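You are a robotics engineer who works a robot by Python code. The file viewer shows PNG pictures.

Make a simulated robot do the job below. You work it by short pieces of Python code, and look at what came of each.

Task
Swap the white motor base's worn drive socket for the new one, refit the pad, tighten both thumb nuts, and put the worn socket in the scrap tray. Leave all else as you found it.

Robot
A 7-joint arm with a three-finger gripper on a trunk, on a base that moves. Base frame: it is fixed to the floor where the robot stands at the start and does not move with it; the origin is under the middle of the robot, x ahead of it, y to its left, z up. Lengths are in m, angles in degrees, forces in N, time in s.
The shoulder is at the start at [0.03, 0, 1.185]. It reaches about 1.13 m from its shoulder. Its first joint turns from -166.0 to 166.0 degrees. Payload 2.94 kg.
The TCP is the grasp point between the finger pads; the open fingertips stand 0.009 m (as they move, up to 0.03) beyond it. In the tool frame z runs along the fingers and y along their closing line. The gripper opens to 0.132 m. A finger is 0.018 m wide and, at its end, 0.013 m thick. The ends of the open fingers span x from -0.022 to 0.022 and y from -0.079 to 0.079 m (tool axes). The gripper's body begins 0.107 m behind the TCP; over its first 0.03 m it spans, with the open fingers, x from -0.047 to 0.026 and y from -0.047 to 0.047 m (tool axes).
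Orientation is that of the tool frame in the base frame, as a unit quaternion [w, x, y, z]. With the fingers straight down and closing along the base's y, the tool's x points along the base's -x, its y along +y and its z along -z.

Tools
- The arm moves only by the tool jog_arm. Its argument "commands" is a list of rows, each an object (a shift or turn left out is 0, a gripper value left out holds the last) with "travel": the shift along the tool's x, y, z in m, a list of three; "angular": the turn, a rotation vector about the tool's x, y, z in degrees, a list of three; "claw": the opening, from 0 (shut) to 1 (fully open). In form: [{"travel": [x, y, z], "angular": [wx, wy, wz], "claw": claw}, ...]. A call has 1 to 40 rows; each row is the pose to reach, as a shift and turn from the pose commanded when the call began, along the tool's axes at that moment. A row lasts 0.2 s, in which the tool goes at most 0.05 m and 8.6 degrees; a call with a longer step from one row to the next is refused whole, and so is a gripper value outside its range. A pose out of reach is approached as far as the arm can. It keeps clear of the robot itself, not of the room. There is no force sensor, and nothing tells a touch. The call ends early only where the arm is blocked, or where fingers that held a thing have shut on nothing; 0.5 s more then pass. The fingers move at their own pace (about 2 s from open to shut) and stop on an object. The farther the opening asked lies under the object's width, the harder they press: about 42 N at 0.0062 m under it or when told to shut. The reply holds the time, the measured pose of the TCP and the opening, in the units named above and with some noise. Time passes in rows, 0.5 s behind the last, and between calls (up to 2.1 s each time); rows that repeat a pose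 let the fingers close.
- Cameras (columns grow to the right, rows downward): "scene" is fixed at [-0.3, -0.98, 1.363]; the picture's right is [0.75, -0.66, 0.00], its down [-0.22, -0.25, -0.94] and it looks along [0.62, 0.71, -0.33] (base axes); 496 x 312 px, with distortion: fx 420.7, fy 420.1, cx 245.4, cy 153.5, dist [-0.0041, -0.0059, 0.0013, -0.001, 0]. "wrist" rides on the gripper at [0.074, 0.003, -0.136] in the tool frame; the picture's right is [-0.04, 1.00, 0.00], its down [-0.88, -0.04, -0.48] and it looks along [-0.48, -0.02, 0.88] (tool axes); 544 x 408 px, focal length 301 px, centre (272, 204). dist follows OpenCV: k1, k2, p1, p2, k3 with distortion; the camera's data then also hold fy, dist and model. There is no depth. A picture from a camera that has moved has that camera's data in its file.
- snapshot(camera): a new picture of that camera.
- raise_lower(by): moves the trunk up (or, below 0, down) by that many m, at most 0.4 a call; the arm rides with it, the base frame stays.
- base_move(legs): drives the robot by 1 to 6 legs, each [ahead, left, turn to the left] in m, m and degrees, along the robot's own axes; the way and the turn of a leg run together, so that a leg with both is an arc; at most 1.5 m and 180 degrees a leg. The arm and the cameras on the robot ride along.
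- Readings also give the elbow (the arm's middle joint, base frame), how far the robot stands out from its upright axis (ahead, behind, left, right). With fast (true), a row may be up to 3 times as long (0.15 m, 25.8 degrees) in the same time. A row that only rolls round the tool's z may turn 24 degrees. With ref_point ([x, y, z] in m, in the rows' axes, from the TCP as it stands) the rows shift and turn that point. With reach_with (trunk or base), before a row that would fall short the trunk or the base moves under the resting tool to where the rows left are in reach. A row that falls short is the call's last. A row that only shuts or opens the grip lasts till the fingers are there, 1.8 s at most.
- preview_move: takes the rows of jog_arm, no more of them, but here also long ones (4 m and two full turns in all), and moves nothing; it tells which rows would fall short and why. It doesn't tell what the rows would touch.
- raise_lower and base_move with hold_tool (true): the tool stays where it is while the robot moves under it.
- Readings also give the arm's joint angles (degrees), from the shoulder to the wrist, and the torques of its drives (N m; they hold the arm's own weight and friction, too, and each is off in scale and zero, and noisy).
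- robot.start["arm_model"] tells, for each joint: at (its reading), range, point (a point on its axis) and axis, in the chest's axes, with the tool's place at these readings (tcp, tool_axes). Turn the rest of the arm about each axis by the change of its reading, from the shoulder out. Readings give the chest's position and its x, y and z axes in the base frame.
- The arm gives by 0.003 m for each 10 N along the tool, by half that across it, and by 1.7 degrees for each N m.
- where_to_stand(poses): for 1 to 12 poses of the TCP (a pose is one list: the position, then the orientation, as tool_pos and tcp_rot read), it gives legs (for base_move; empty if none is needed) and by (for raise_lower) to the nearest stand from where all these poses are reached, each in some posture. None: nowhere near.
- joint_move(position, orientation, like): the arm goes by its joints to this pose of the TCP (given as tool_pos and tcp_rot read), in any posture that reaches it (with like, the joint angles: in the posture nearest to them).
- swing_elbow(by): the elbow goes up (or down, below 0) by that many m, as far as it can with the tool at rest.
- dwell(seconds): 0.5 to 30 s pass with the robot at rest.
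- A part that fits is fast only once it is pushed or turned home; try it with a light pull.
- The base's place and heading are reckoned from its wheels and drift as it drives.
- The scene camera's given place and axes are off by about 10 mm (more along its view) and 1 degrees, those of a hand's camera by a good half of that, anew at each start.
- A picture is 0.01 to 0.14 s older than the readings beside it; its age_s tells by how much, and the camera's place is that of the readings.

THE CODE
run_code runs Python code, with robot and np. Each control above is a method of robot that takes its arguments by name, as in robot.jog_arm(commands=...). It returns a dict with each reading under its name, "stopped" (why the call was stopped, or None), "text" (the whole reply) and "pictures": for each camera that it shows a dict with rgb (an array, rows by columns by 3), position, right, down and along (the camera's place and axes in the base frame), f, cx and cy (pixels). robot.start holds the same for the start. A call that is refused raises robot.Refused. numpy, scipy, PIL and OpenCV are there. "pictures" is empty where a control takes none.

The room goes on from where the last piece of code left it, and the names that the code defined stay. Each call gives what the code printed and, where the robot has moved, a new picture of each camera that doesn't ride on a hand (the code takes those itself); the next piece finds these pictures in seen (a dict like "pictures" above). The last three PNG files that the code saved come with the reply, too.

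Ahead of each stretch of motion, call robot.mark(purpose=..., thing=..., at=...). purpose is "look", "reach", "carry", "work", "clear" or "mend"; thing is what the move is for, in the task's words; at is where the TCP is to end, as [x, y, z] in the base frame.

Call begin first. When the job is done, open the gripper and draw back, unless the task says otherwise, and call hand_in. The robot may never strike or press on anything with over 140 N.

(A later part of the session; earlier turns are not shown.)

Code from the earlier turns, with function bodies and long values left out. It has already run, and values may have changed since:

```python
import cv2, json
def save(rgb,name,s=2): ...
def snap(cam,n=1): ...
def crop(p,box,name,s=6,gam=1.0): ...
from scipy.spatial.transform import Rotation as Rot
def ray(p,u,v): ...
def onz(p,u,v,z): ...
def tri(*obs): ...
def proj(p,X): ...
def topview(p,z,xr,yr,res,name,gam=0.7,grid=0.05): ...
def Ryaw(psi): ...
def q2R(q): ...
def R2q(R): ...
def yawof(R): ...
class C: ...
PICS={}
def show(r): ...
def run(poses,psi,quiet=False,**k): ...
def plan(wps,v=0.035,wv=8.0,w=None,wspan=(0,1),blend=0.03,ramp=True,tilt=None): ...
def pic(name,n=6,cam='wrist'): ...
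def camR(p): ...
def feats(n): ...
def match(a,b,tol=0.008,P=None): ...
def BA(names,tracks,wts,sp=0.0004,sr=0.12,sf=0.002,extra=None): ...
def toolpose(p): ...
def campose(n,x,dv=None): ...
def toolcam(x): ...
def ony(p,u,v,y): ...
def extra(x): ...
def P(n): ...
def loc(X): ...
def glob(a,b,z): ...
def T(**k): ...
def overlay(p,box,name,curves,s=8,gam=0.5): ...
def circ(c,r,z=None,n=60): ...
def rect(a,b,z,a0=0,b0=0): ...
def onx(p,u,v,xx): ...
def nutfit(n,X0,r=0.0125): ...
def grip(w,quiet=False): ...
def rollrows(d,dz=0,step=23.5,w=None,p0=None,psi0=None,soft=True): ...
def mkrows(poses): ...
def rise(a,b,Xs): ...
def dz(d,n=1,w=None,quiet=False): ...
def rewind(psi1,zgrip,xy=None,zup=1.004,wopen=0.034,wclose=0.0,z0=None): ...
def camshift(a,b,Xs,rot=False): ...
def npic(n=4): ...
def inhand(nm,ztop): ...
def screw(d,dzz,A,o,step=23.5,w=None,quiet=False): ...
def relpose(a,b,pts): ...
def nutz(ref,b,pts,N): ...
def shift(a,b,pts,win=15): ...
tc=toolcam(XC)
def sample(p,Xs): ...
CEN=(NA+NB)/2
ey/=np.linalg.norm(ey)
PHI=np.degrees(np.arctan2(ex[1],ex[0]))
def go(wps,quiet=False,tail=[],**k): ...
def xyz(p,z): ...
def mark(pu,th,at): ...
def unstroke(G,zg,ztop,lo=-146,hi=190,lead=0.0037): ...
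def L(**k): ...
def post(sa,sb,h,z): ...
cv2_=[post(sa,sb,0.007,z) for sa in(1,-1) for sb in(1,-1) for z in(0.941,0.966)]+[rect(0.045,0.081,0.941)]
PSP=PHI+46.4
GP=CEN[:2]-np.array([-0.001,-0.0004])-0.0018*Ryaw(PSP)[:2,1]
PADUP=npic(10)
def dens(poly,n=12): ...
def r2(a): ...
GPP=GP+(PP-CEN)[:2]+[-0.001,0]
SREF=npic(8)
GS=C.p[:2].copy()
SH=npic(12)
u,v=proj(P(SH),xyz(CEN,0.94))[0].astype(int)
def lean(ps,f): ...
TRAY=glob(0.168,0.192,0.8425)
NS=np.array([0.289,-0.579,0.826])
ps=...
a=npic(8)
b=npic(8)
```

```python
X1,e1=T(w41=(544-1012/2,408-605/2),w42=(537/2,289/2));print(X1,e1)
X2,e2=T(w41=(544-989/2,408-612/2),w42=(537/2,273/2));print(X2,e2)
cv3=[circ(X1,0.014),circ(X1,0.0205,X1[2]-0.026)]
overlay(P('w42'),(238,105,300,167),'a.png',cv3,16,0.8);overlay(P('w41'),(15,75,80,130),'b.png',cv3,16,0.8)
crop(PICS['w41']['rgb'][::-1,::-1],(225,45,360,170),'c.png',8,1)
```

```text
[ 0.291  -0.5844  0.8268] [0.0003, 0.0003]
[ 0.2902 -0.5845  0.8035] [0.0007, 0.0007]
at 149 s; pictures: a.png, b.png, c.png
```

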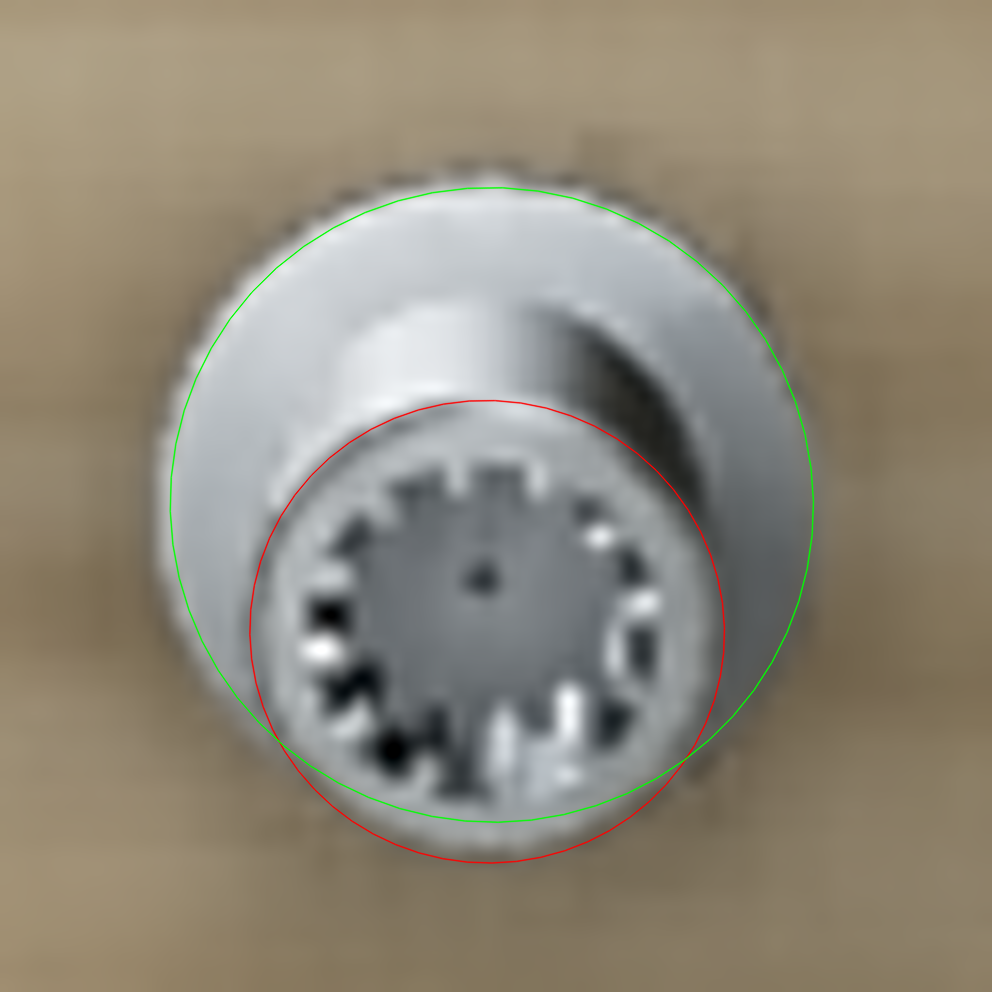

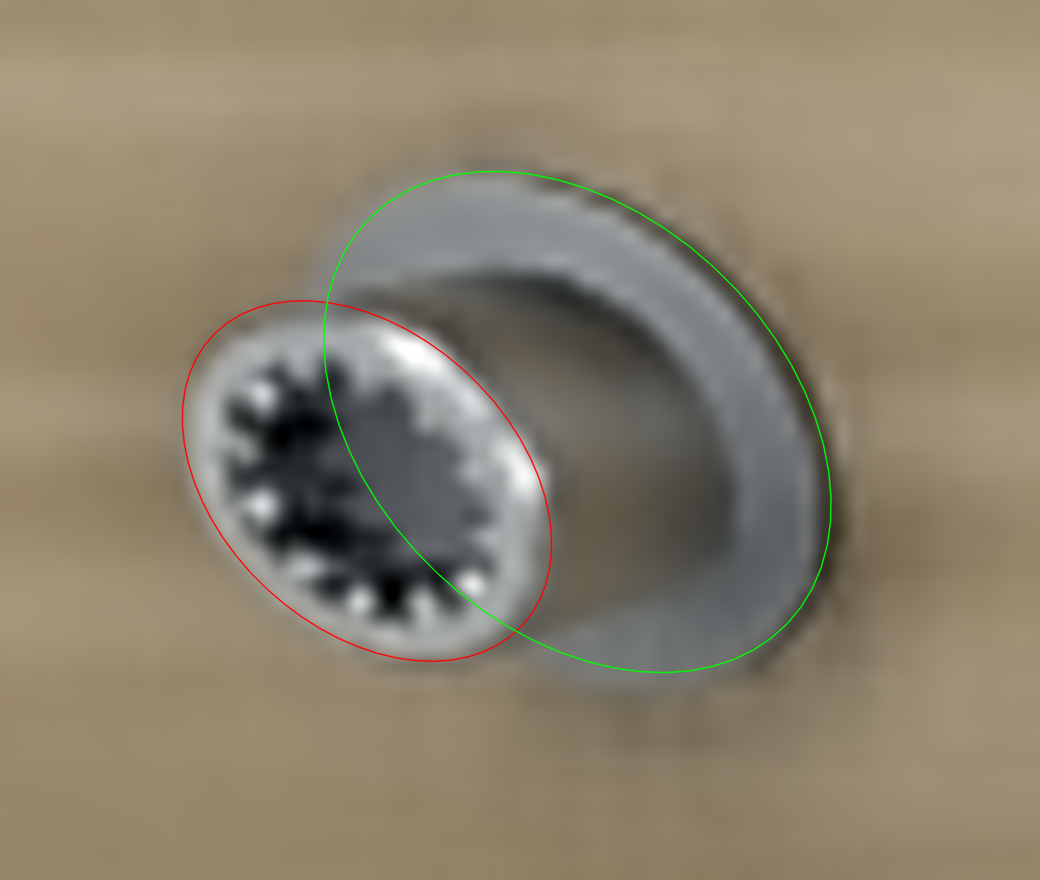

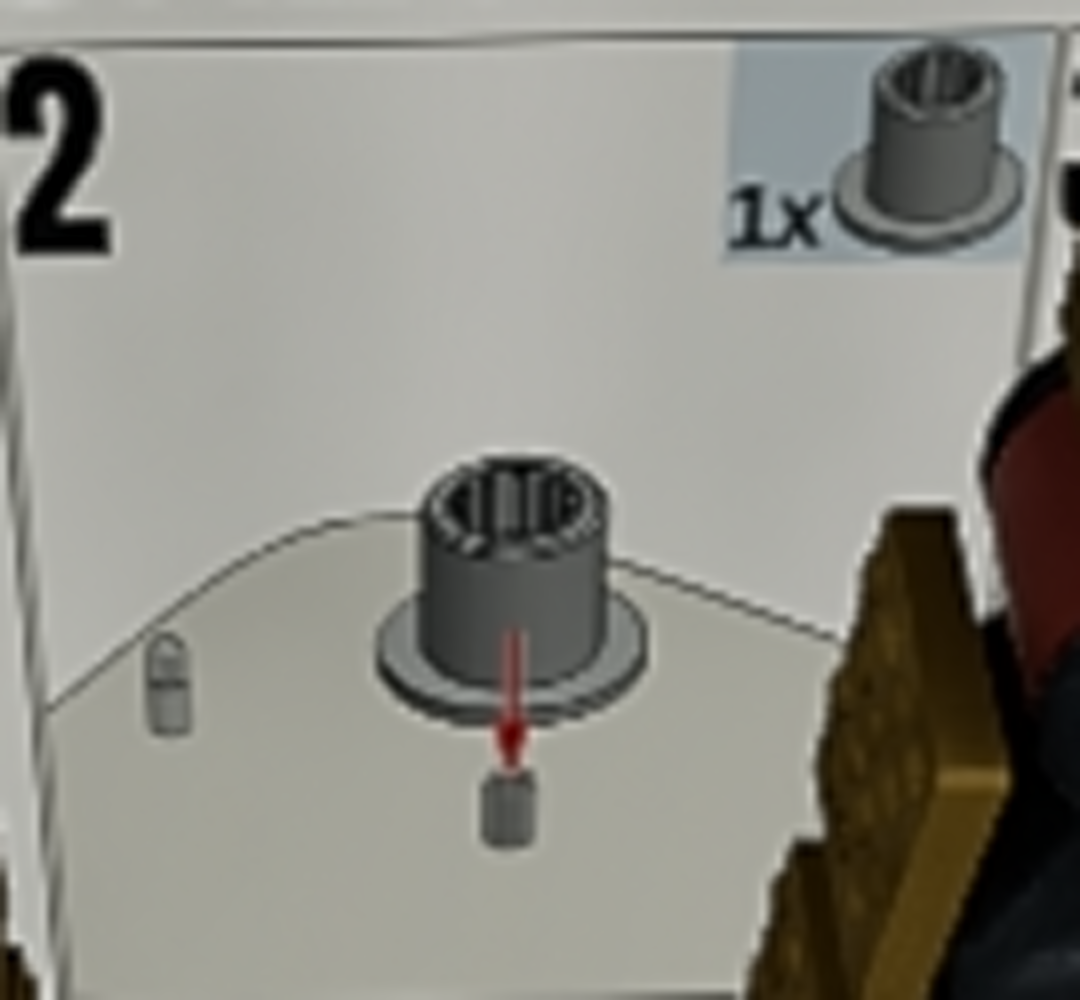

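```python
NS=X1+[0,-0.0002,0]
go([(xyz(NS+[0.001,0.0008,0],0.868),PHI)],v=0.03)
b=npic(8);print(b,toolpose(PICS[b])[0]);overlay(P(b),(220,130,330,230),'a.png',[circ(NS,0.014),circ(NS,0.021,NS[2]-0.026)],10,0.8)
```

```text
t 150.6 pos [0.2899, -0.5863, 0.8669] err mm [-2.1 -2.5 -1.1] psi -17.2 rot err [ 0.11 -0.02  0.09] w 0.0455 stop None
   q [66.1, 32.3, 32.7, 75.2, 0.1, 39.5, -49.0] tau [0.78, -33.05, -20.87, -8.68, 0.18, -0.12, -0.1]
w43 [ 0.2903 -0.5855  0.8664]
at 151 s; pictures: scene, a.png
```

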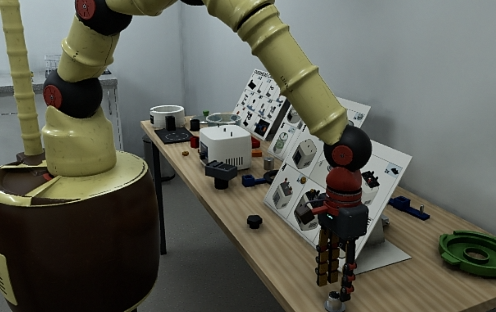

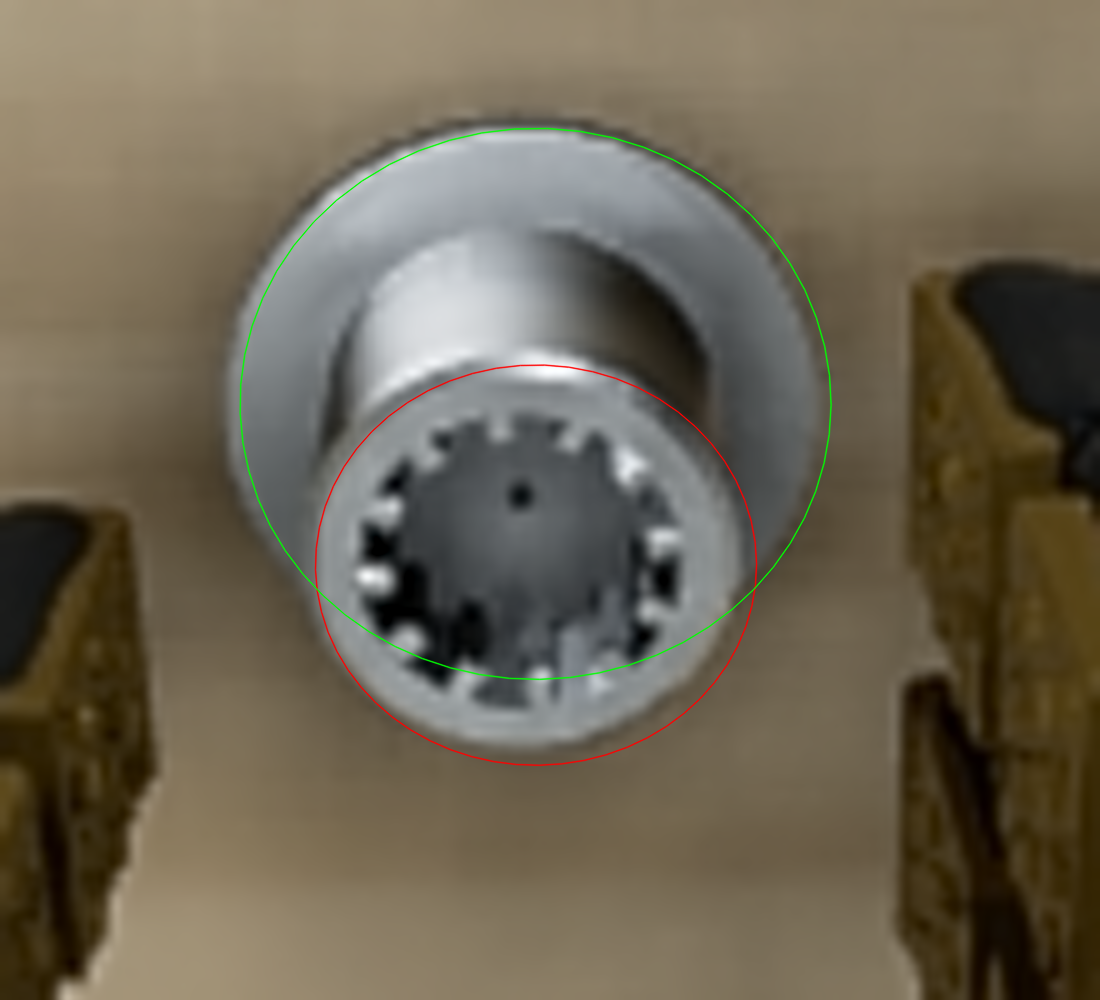

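```python
go([(C.p-[0,0,0.028],PHI)],v=0.016,tail=[(0,0.0)])
NG=npic(8);print(NG,toolpose(PICS[NG])[0])
def tcp_(n): q=dict(tc);q['rgb']=PICS[n]['rgb'];return q
cv4=[circ([0,0.0008,0.0125],0.014),circ([0,0.0008,0.0385],0.021)]
overlay(tcp_(NG),(220,140,330,240),'a.png',cv4,10,0.8);overlay(tcp_('w38'),(220,140,330,240),'b.png',cv4,10,0.5)
```

```text
t 152.7 pos [0.2905, -0.5848, 0.8403] err mm [-1.5 -1.   0.3] psi -17.2 rot err [0.13 0.1  0.09] w 0.0264 stop None
   q [66.1, 34.7, 33.4, 74.1, -0.1, 37.7, -48.9] tau [0.45, -33.26, -20.8, -9.19, 0.1, -0.12, -0.04]
w44 [ 0.2898 -0.5848  0.8399]
at 153 s; pictures: scene, a.png, b.png
```

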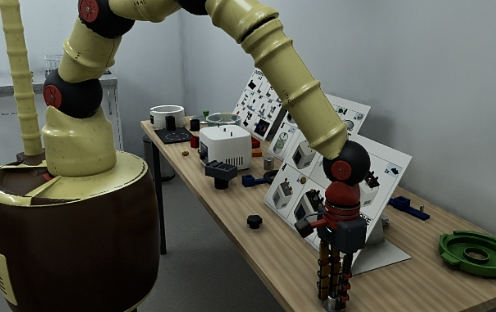

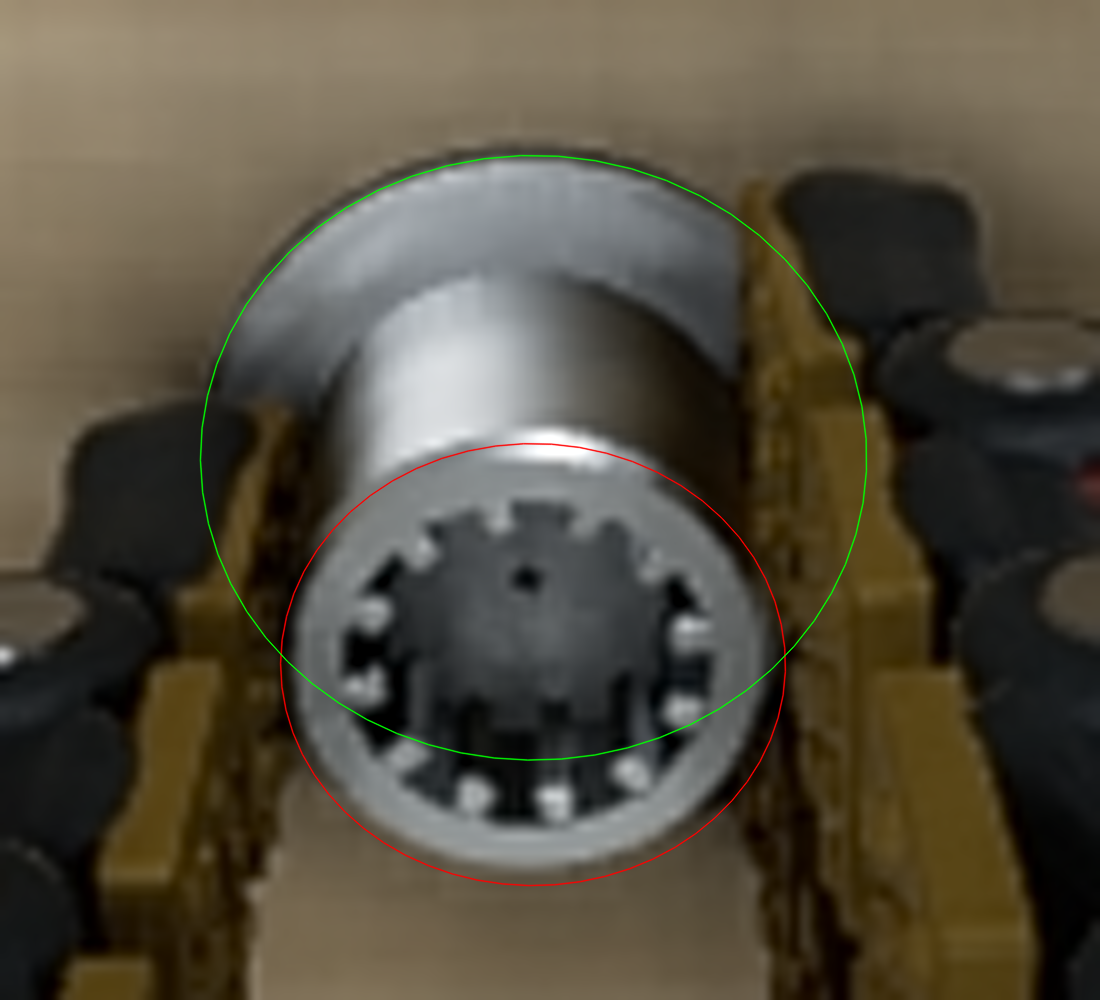

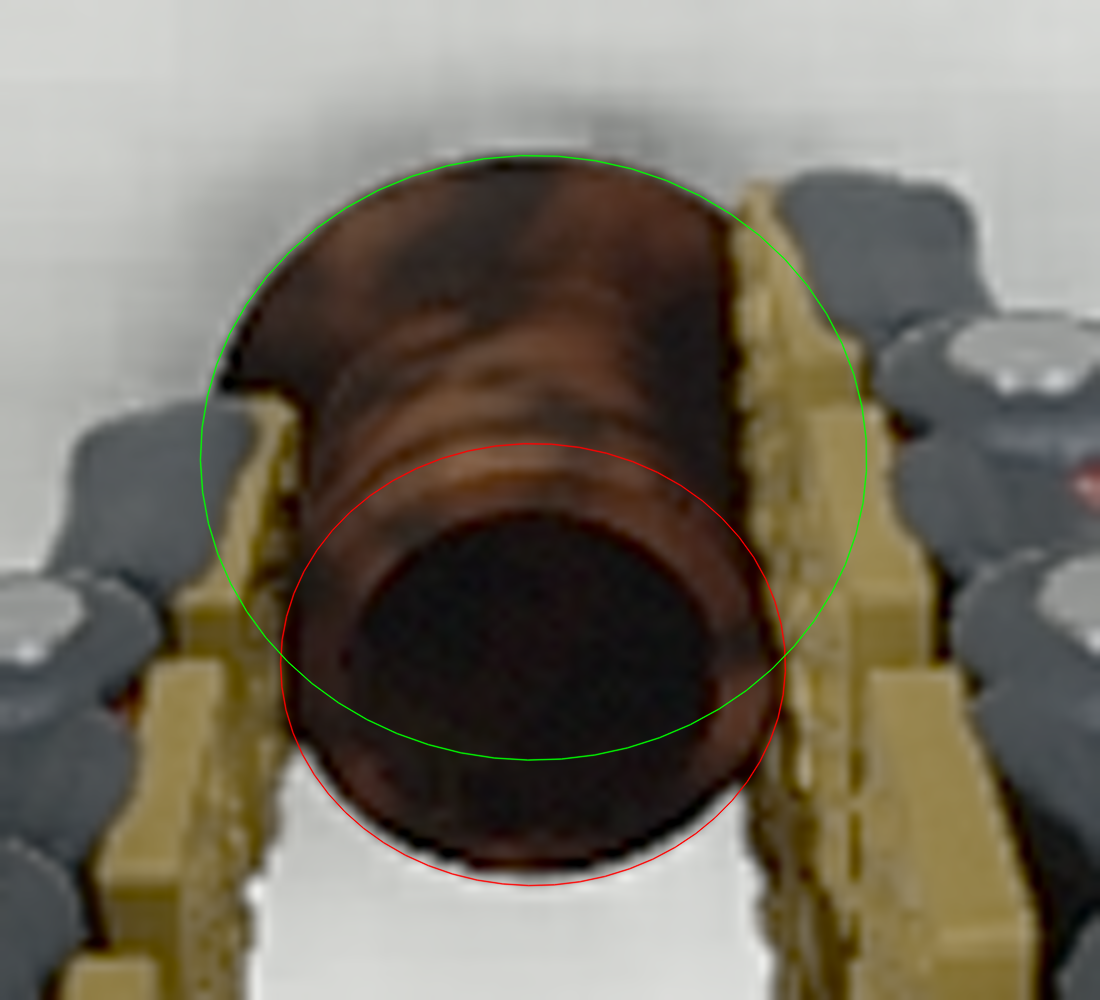

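```python
mark('carry','new drive socket',xyz(GS,0.973))
go([(xyz(C.p,0.99),PHI),((0.40,-0.25,1.05),PHI),(xyz(GS,1.045),PHI),(xyz(GS,0.990),PHI)],blend=0.06,v=0.045)
def track(a,b,uva,uvb,win=15):
    ga=PICS[a]['rgb'].mean(2);gb=PICS[b]['rgb'].mean(2);out=[]
    for s,t in zip(uva,uvb):
        A=cv2.getRectSubPix(ga.astype(np.float32),(win,win),(float(s[0]-.5),float(s[1]-.5)));A=cv2.GaussianBlur(A,(0,0),0.8);A=(A-A.mean())/A.std()
        def sc(q):
            B=cv2.GaussianBlur(cv2.getRectSubPix(gb.astype(np.float32),(win,win),(float(q[0]-.5),float(q[1]-.5))),(0,0),0.8);return (A*(B-B.mean())/B.std()).mean()
        q=np.array(t,float)
        for st,n in ((1,4),(0.25,3),(0.05,4)):
            q=max((q+st*np.array([i,j]) for i in range(-n,n+1) for j in range(-n,n+1)),key=sc)
        out.append(np.r_[q,sc(q)])
    return np.array(out)
UVS=np.array([(130+131/4,90+439/4),(130+1024/4,90+414/4)])
ZS=0.9515
STW=np.array([onz(P(SREF),*q,ZS) for q in UVS]);DS=np.linalg.norm(STW[0]-STW[1]);print(STW,DS)
def studs(n):
    t=track(SREF,n,UVS,proj(P(n),STW));tp,Rt=toolpose(PICS[n]);p=P(n)
    X_=np.array([onz(p,*q[:2],ZS) for q in t]);k=DS/np.linalg.norm(X_[0]-X_[1]);X_=p['position']+(X_-p['position'])*k
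    d=X_[1]-X_[0];return X_.mean(0)-tp,np.degrees(np.arctan2(-d[0],d[1]))-yawof(Rt),t[:,2]
a=npic(10)
for n in (SREF,'w37','w38','w35',a): print(n,studs(n),toolpose(PICS[n])[0])
print(track(NG,a,[(272.7,197.8)],[(272.7,197.8)],9))
crop(PICS[a],(130,90,420,290),'a.png',4,0.7)
```

```text
t 158.8 pos [0.6248, 0.187, 0.991] err mm [-1.4 -1.1  1. ] psi -17.2 rot err [0.02 0.11 0.09] w 0.0264 stop None
   q [-17.3, 21.0, 29.2, 80.8, 0.2, 48.8, 34.2] tau [-0.49, -28.89, -21.5, -11.47, 0.04, -0.07, -0.05]
[[0.6049 0.1271 0.9515]
 [0.6433 0.2501 0.9515]] 0.12887346226513235
w36 (array([-0.0019,  0.0015, -0.0212]), np.float64(-0.11440326518255972), array([1., 1.])) [0.626  0.1871 0.9727]
w37 (array([-0.0019,  0.0015, -0.0219]), np.float64(-0.07011085804868245), array([0.9917, 0.989 ])) [0.6256 0.1871 0.9741]
w38 (array([-0.0012,  0.0015, -0.0326]), np.float64(-0.07191483889811323), array([0.9647, 0.9688])) [0.6253 0.1871 0.9846]
w35 (array([-0.0027,  0.0004, -0.0506]), np.float64(0.004876031458131536), array([0.8789, 0.9226])) [0.6265 0.1879 1.0046]
w45 (array([-0.0017,  0.0019, -0.0398]), np.float64(-0.10247812616498919), array([0.9278, 0.9718])) [0.6256 0.1875 0.9919]
[[272.55   197.25     0.6252]]
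at 159 s; pictures: scene, a.png
```

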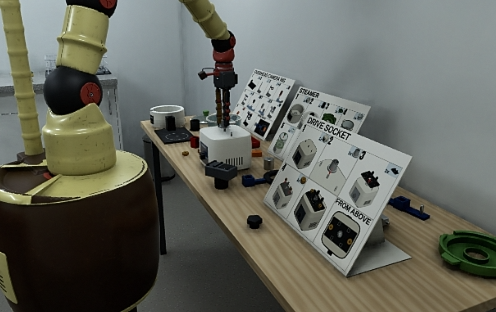

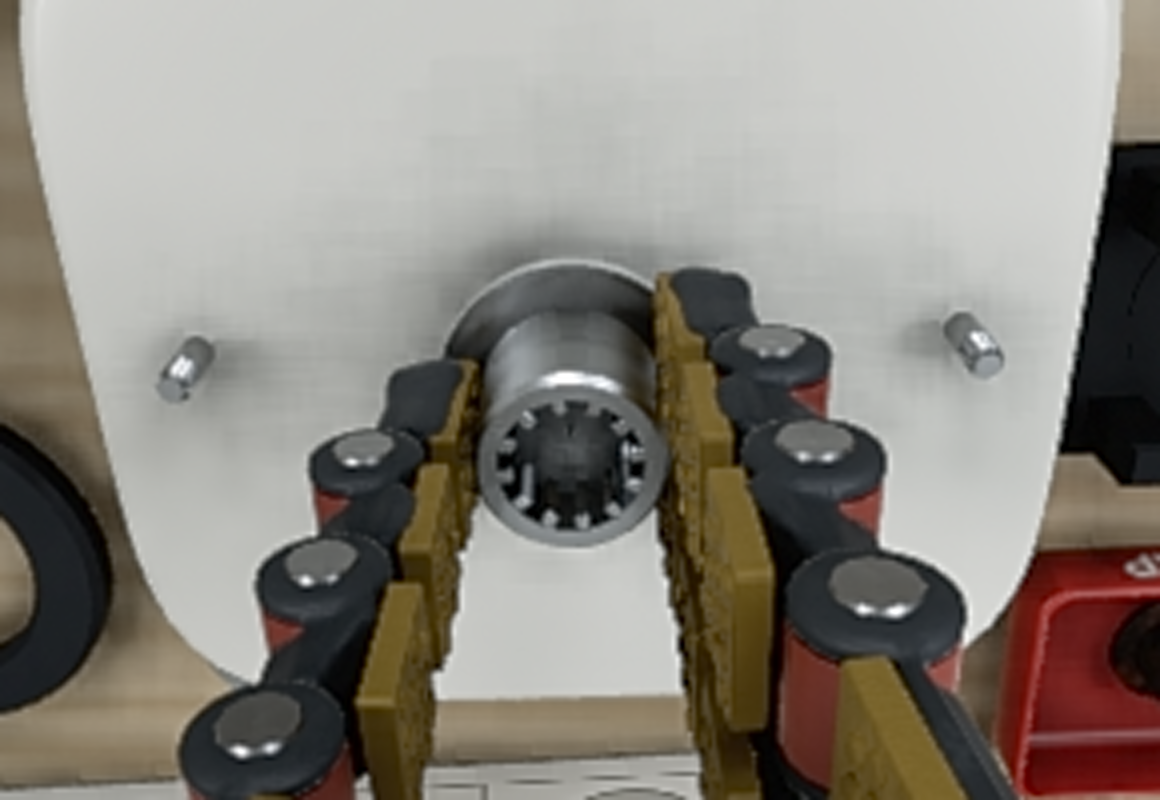

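```python
GS=GS+[0.0001,0.0003]
run([(xyz(GS,z),C.R.copy(),None) for z in (0.987,0.984,0.981,0.978,0.976)],C.psi)
a=npic(8);print(a,studs(a),toolpose(PICS[a])[0]);crop(PICS[a],(130,90,420,290),'a.png',4,0.7)
```

```text
t 160.0 pos [0.6243, 0.1871, 0.9815] err mm [-2.  -1.3  5.5] psi -17.2 rot err [0.   0.   0.09] w 0.0264 stop None
   q [-17.3, 21.8, 29.7, 80.6, 0.3, 47.6, 34.2] tau [0.51, -25.72, -18.06, -8.82, 0.01, -0.18, -0.05]
w46 (array([-0.0017,  0.0011, -0.0287]), np.float64(-0.15478192575434946), array([0.9789, 0.987 ])) [0.6255 0.1879 0.9807]
at 160 s; pictures: scene, a.png
```

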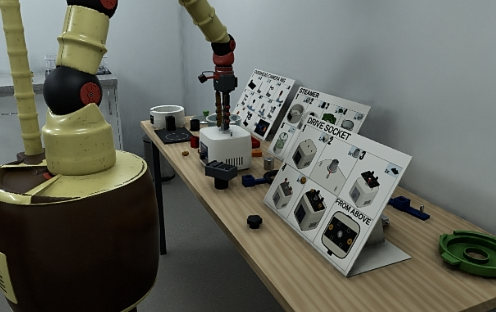

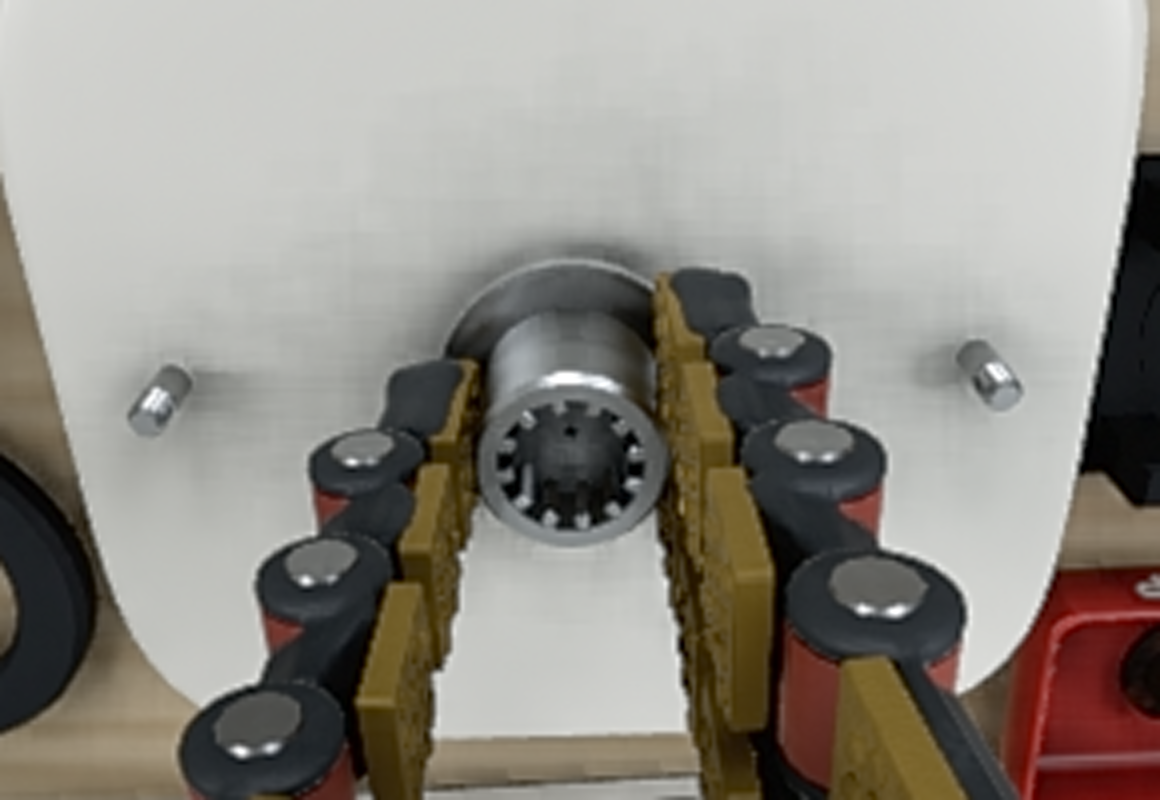

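```python
mark('work','new drive socket',xyz(GS,0.973))
run([(xyz(GS,z),C.R.copy(),None) for z in (0.974,0.972,0.970)],C.psi)
a=npic(8);print(a,studs(a),toolpose(PICS[a])[0]);crop(PICS[a],(130,90,420,290),'a.png',4,0.7)
```

```text
t 161.1 pos [0.6256, 0.1873, 0.9743] err mm [-0.7 -1.1  4.3] psi -17.2 rot err [0.05 0.34 0.21] w 0.0264 stop None
   q [-17.3, 22.6, 29.8, 80.1, 0.2, 47.7, 34.3] tau [0.41, -25.87, -18.27, -10.26, 0.09, -1.31, -0.08]
w47 (array([-0.0017,  0.0012, -0.0238]), np.float64(-0.2359962394076014), array([0.9882, 0.9753])) [0.6257 0.1877 0.9754]
at 161 s; pictures: scene, a.png
```

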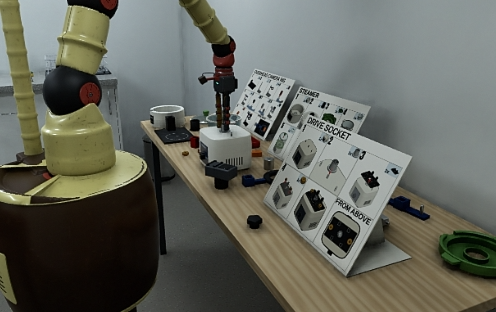

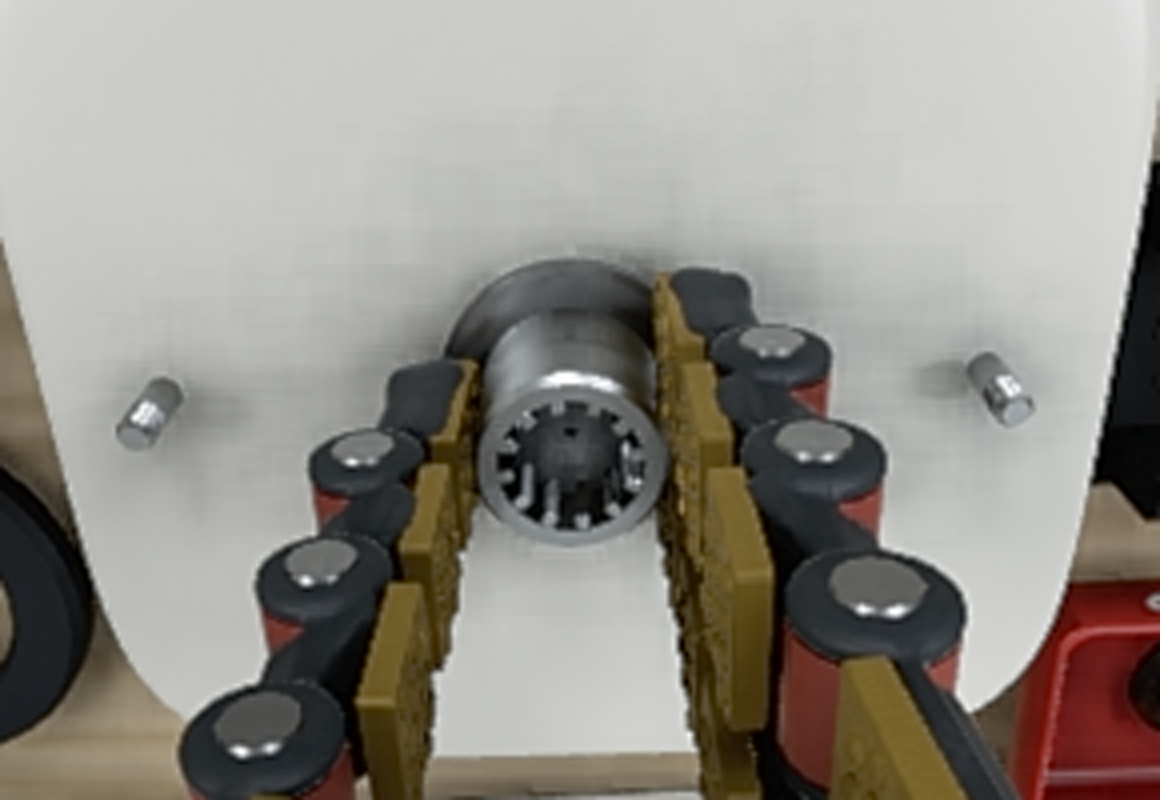

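```python
run([(xyz(GS,z),C.R.copy(),None) for z in (0.967,0.964,0.962)],C.psi)
a=npic(8);print(a,studs(a),toolpose(PICS[a])[0]);crop(PICS[a],(130,90,420,290),'a.png',4,0.7);overlay(tcp_(a),(220,140,330,240),'b.png',cv4,10,0.8);overlay(tcp_(SREF),(220,140,330,240),'c.png',cv4,10,0.5)
```

```text
t 161.7 pos [0.6257, 0.187, 0.9746] err mm [-0.6 -1.4 12.6] psi -17.2 rot err [0.   0.   0.09] w 0.0262 stop None
   q [-17.3, 22.9, 29.8, 79.9, 0.1, 47.5, 34.4] tau [0.53, -18.33, -12.49, -8.02, 0.15, -1.86, 0.04]
w48 (array([-0.0018,  0.0012, -0.023 ]), np.float64(-0.055695097144290884), array([0.9927, 0.99  ])) [0.6256 0.1876 0.9742]
at 162 s; pictures: scene, a.png, b.png, c.png
```

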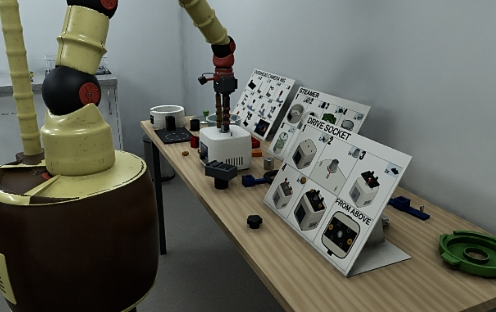

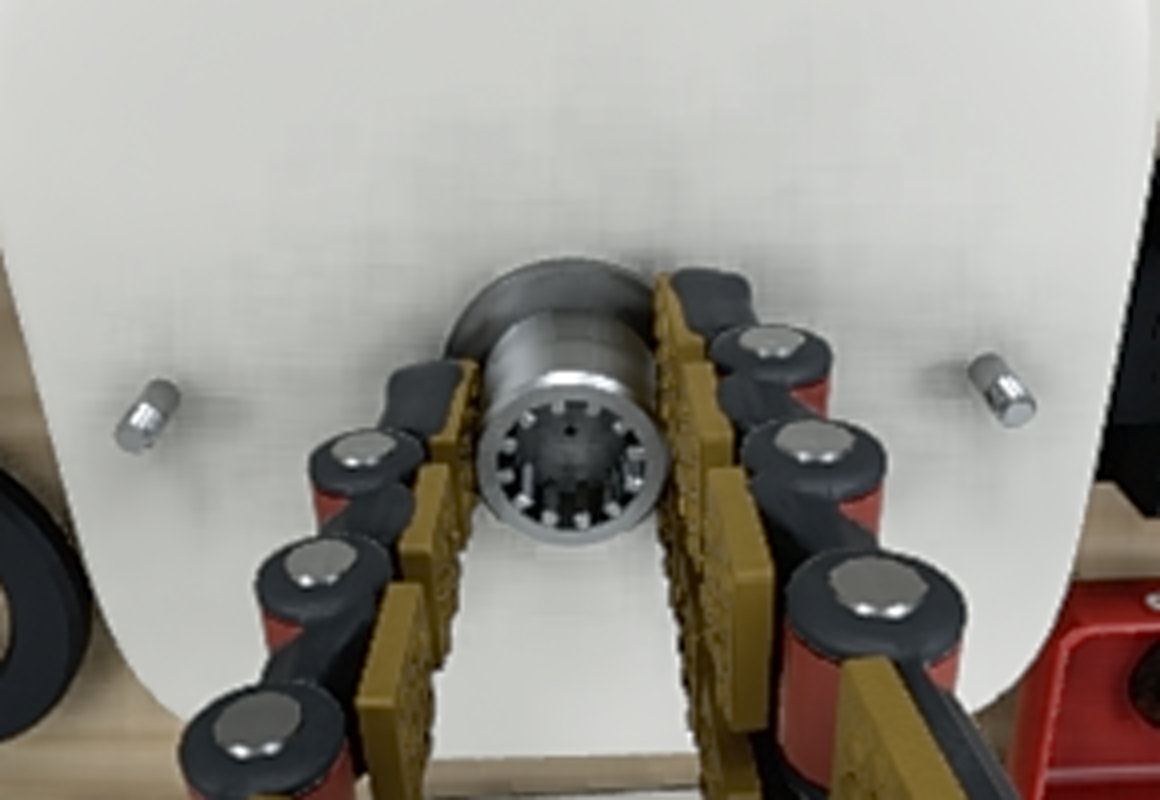

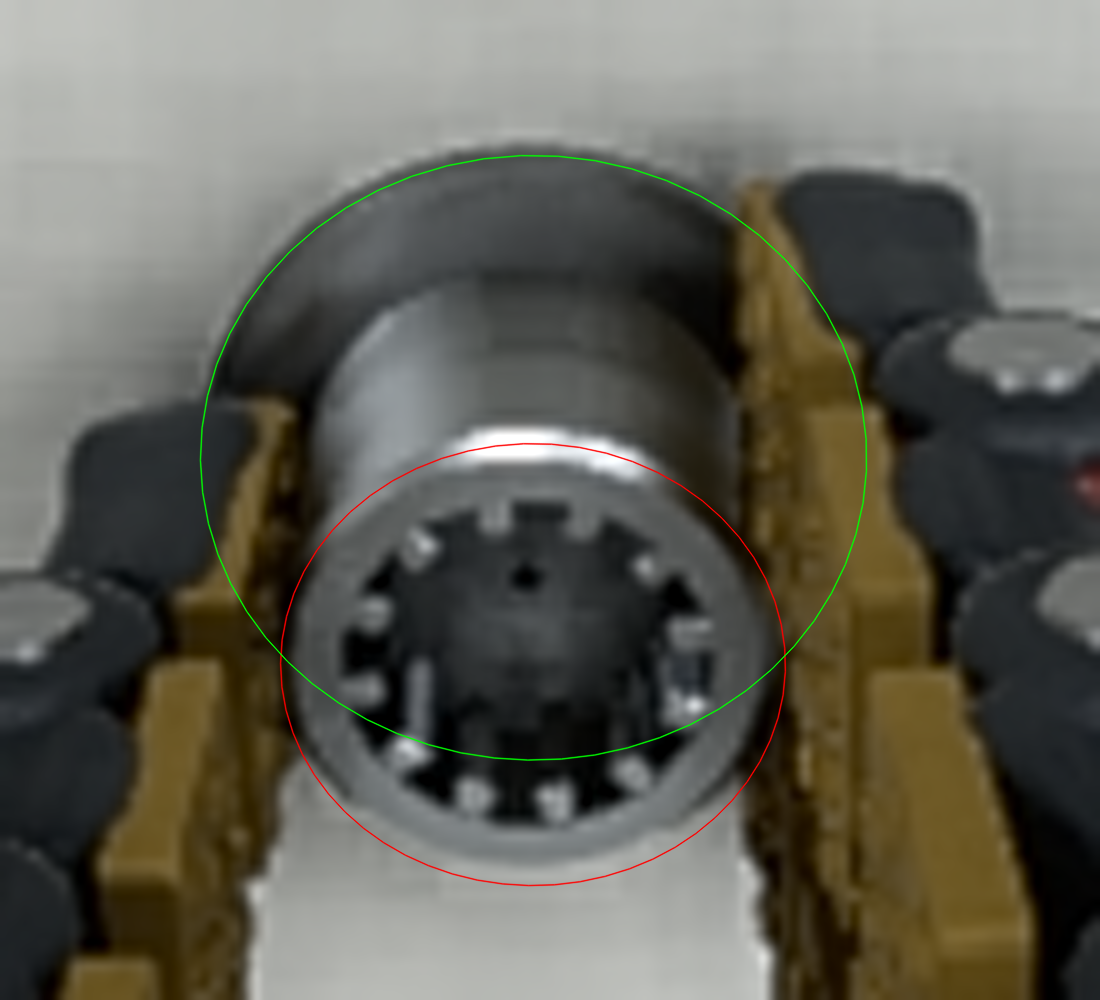

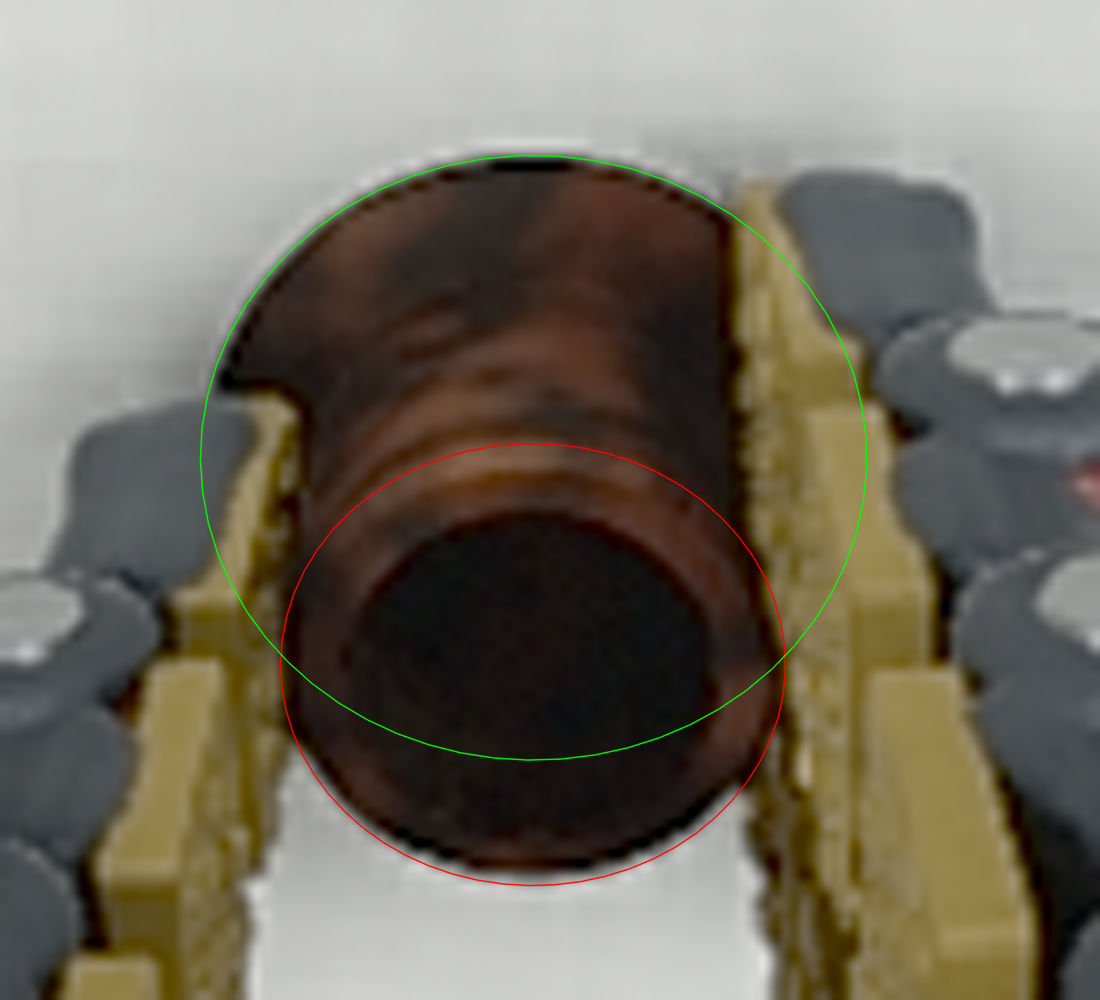

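```python
print(track(SREF,'w48',UVS,UVS)[:,:2]-UVS)
run([(xyz(GS,z),C.R.copy(),None) for z in (0.959,)],C.psi)
a=npic(8);print(a,studs(a),toolpose(PICS[a])[0],track('w48',a,UVS,UVS)[:,:2]-UVS,track('w48',a,[(272.7,206)],[(272.7,206)],41))
run([(xyz(GS,z),C.R.copy(),None) for z in (0.966,0.972,0.9748)],C.psi)
b=npic(8);print(b,studs(b),toolpose(PICS[b])[0],track('w48',b,UVS,UVS)[:,:2]-UVS,track('w48',b,[(272.7,206)],[(272.7,206)],41))
```

```text
[[ 0.5  -0.95]
 [-1.65 -1.4 ]]
t 162.4 pos [0.6259, 0.1866, 0.9708] err mm [-0.4 -1.8 11.8] psi -17.2 rot err [0.15 0.21 0.21] w 0.0262 stop None
   q [-17.3, 23.2, 29.8, 79.7, 0.2, 47.4, 34.2] tau [-0.43, -17.74, -11.25, -5.85, 0.32, -2.1, 0.05]
w49 (array([-0.0025,  0.0015, -0.0204]), np.float64(-0.2192493782166487), array([0.9891, 0.9964])) [0.6257 0.1873 0.9714] [[-1.7   0.9 ]
 [ 1.75  1.35]] [[272.85   207.       0.9769]]
t 163.2 pos [0.6259, 0.1866, 0.9707] err mm [-0.4 -1.8 -4.1] psi -17.2 rot err [-0.08  0.24  0.09] w 0.0262 stop None
   q [-17.3, 22.2, 30.1, 80.7, 0.1, 46.9, 34.3] tau [-1.52, -34.46, -23.95, -11.69, 0.35, 0.34, -0.05]
w50 (array([-0.0025,  0.0014, -0.0202]), np.float64(-0.12823771764165315), array([0.9799, 0.9941])) [0.6257 0.1872 0.9713] [[-1.7   1.  ]
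 [ 1.85  1.3 ]] [[272.85   207.05     0.9758]]
at 163 s; pictures: scene
```

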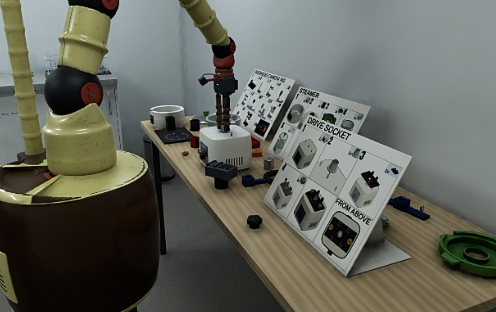

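```python
mark('clear','new drive socket',xyz(GS,1.02))
run([(xyz(GS,0.9705),C.R.copy(),0.05)]*3,C.psi,True)
mark('reach','pad',xyz(GPP,0.832))
go([(xyz(GS,1.03),PHI),(xyz(GPP,1.02),PSP),(xyz(GPP,0.865),PSP)],blend=0.04,w=0.123)
a=npic(6);print(a,toolpose(PICS[a])[0]);d_=np.r_[(toolpose(PICS['w34'])[0]-toolpose(PICS['w32'])[0])]
overlay(P(a),(0,0,544,408),'a.png',[np.array(c)+d_ for c in cv2_],2,0.5)
```

```text
t 167.4 pos [0.7291, 0.3488, 0.8661] err mm [-0.4 -1.8  1.1] psi 29.2 rot err [ 0.19  0.17 -0.1 ] w 0.1233 stop None
   q [-26.5, 54.3, 19.7, 49.9, 0.2, 55.9, -2.7] tau [0.52, -40.2, -22.73, -11.32, 0.24, -0.23, -0.05]
w51 [0.729  0.3498 0.867 ]
at 167 s; pictures: scene, a.png
```

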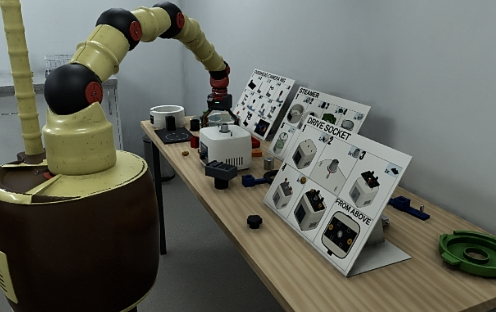

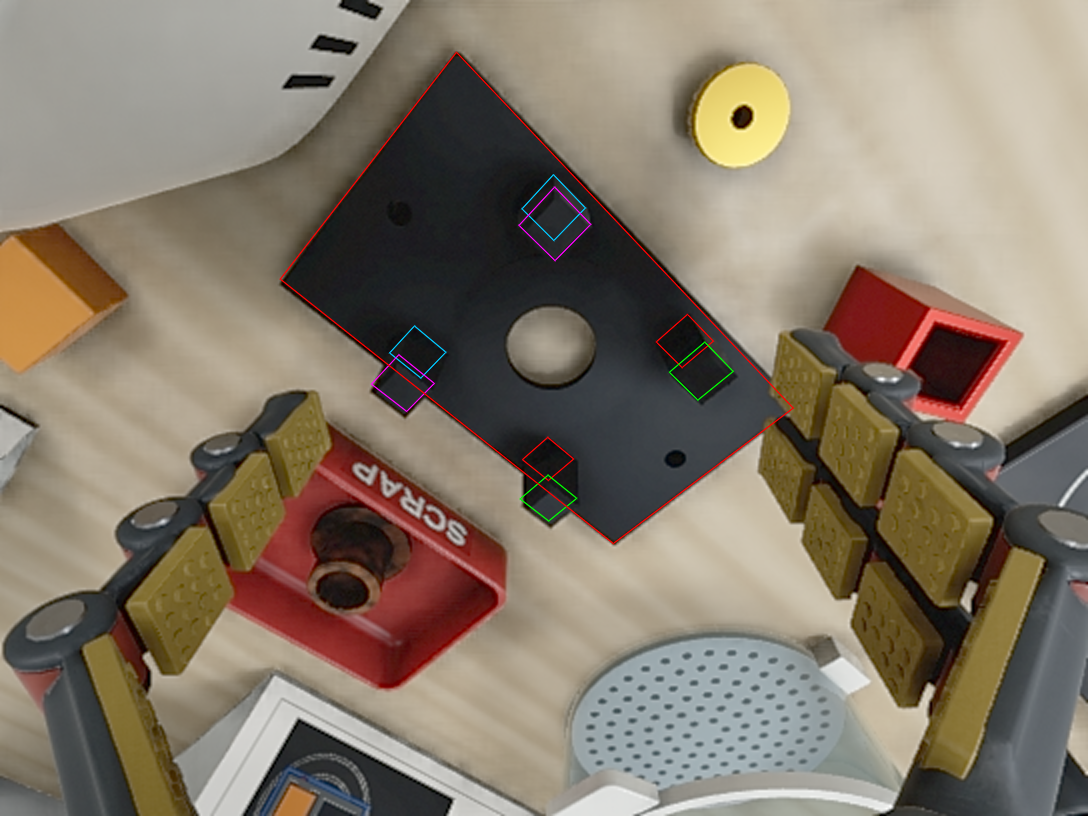

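```python
go([(xyz(GPP+[-0.0003,0],0.8298),PSP)],v=0.016,tail=[(0,0.103),(0,0.103)])
a=npic(8)
PADPTS=np.array([(439,47),(232,321),(623,608),(377,482),(549,603)])/2
print(a,toolpose(PICS[a])[0],track('w34',a,PADPTS,PADPTS,9)-np.c_[PADPTS,np.zeros(5)])
assert abs(C.last['gripper_width']-0.1097)<0.001
mark('carry','pad',xyz(GP,0.967))
go([(xyz(GPP,1.02),PSP),(xyz(GP,1.028),PSP),(xyz(GP,0.9965),PSP)],blend=0.02,v=0.032)
b=npic(10);print(b,toolpose(PICS[b])[0],track(PADUP,b,PADPTS,PADPTS,9)-np.c_[PADPTS,np.zeros(5)]);crop(PICS[b],(0,0,544,408),'a.png',2,0.5)
```

```text
t 170.1 pos [0.7282, 0.3483, 0.8321] err mm [-1.  -2.3  2.3] psi 29.2 rot err [-0.09  0.33 -0.1 ] w 0.11 stop None
   q [-26.5, 57.2, 20.1, 48.6, 0.2, 54.0, -2.7] tau [0.7, -39.87, -22.91, -10.64, 0.44, -0.04, -0.27]
w52 [0.7281 0.3497 0.8318] [[-1.55    1.1     0.996 ]
 [-0.75    2.1     0.9992]
 [ 0.8     1.4     0.9984]
 [-0.3     2.      0.9871]
 [ 0.55    1.8     0.9987]]
t 173.4 pos [0.6266, 0.1861, 0.9992] err mm [-0.8 -0.7  2.7] psi 29.2 rot err [-0.17  0.19 -0.1 ] w 0.1099 stop None
   q [-17.1, 20.6, 28.9, 80.8, 0.1, 49.5, -12.0] tau [1.05, -30.41, -21.59, -12.46, 0.26, -0.08, -0.1]
w53 [0.627  0.186  0.9993] [[-1.7     1.25    0.9335]
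 [ 4.5    -4.25    0.7909]
 [ 4.95   -2.2     0.773 ]
 [-0.5     1.85    0.9952]
 [-1.      1.45    0.8077]]
at 173 s; pictures: scene, a.png
```

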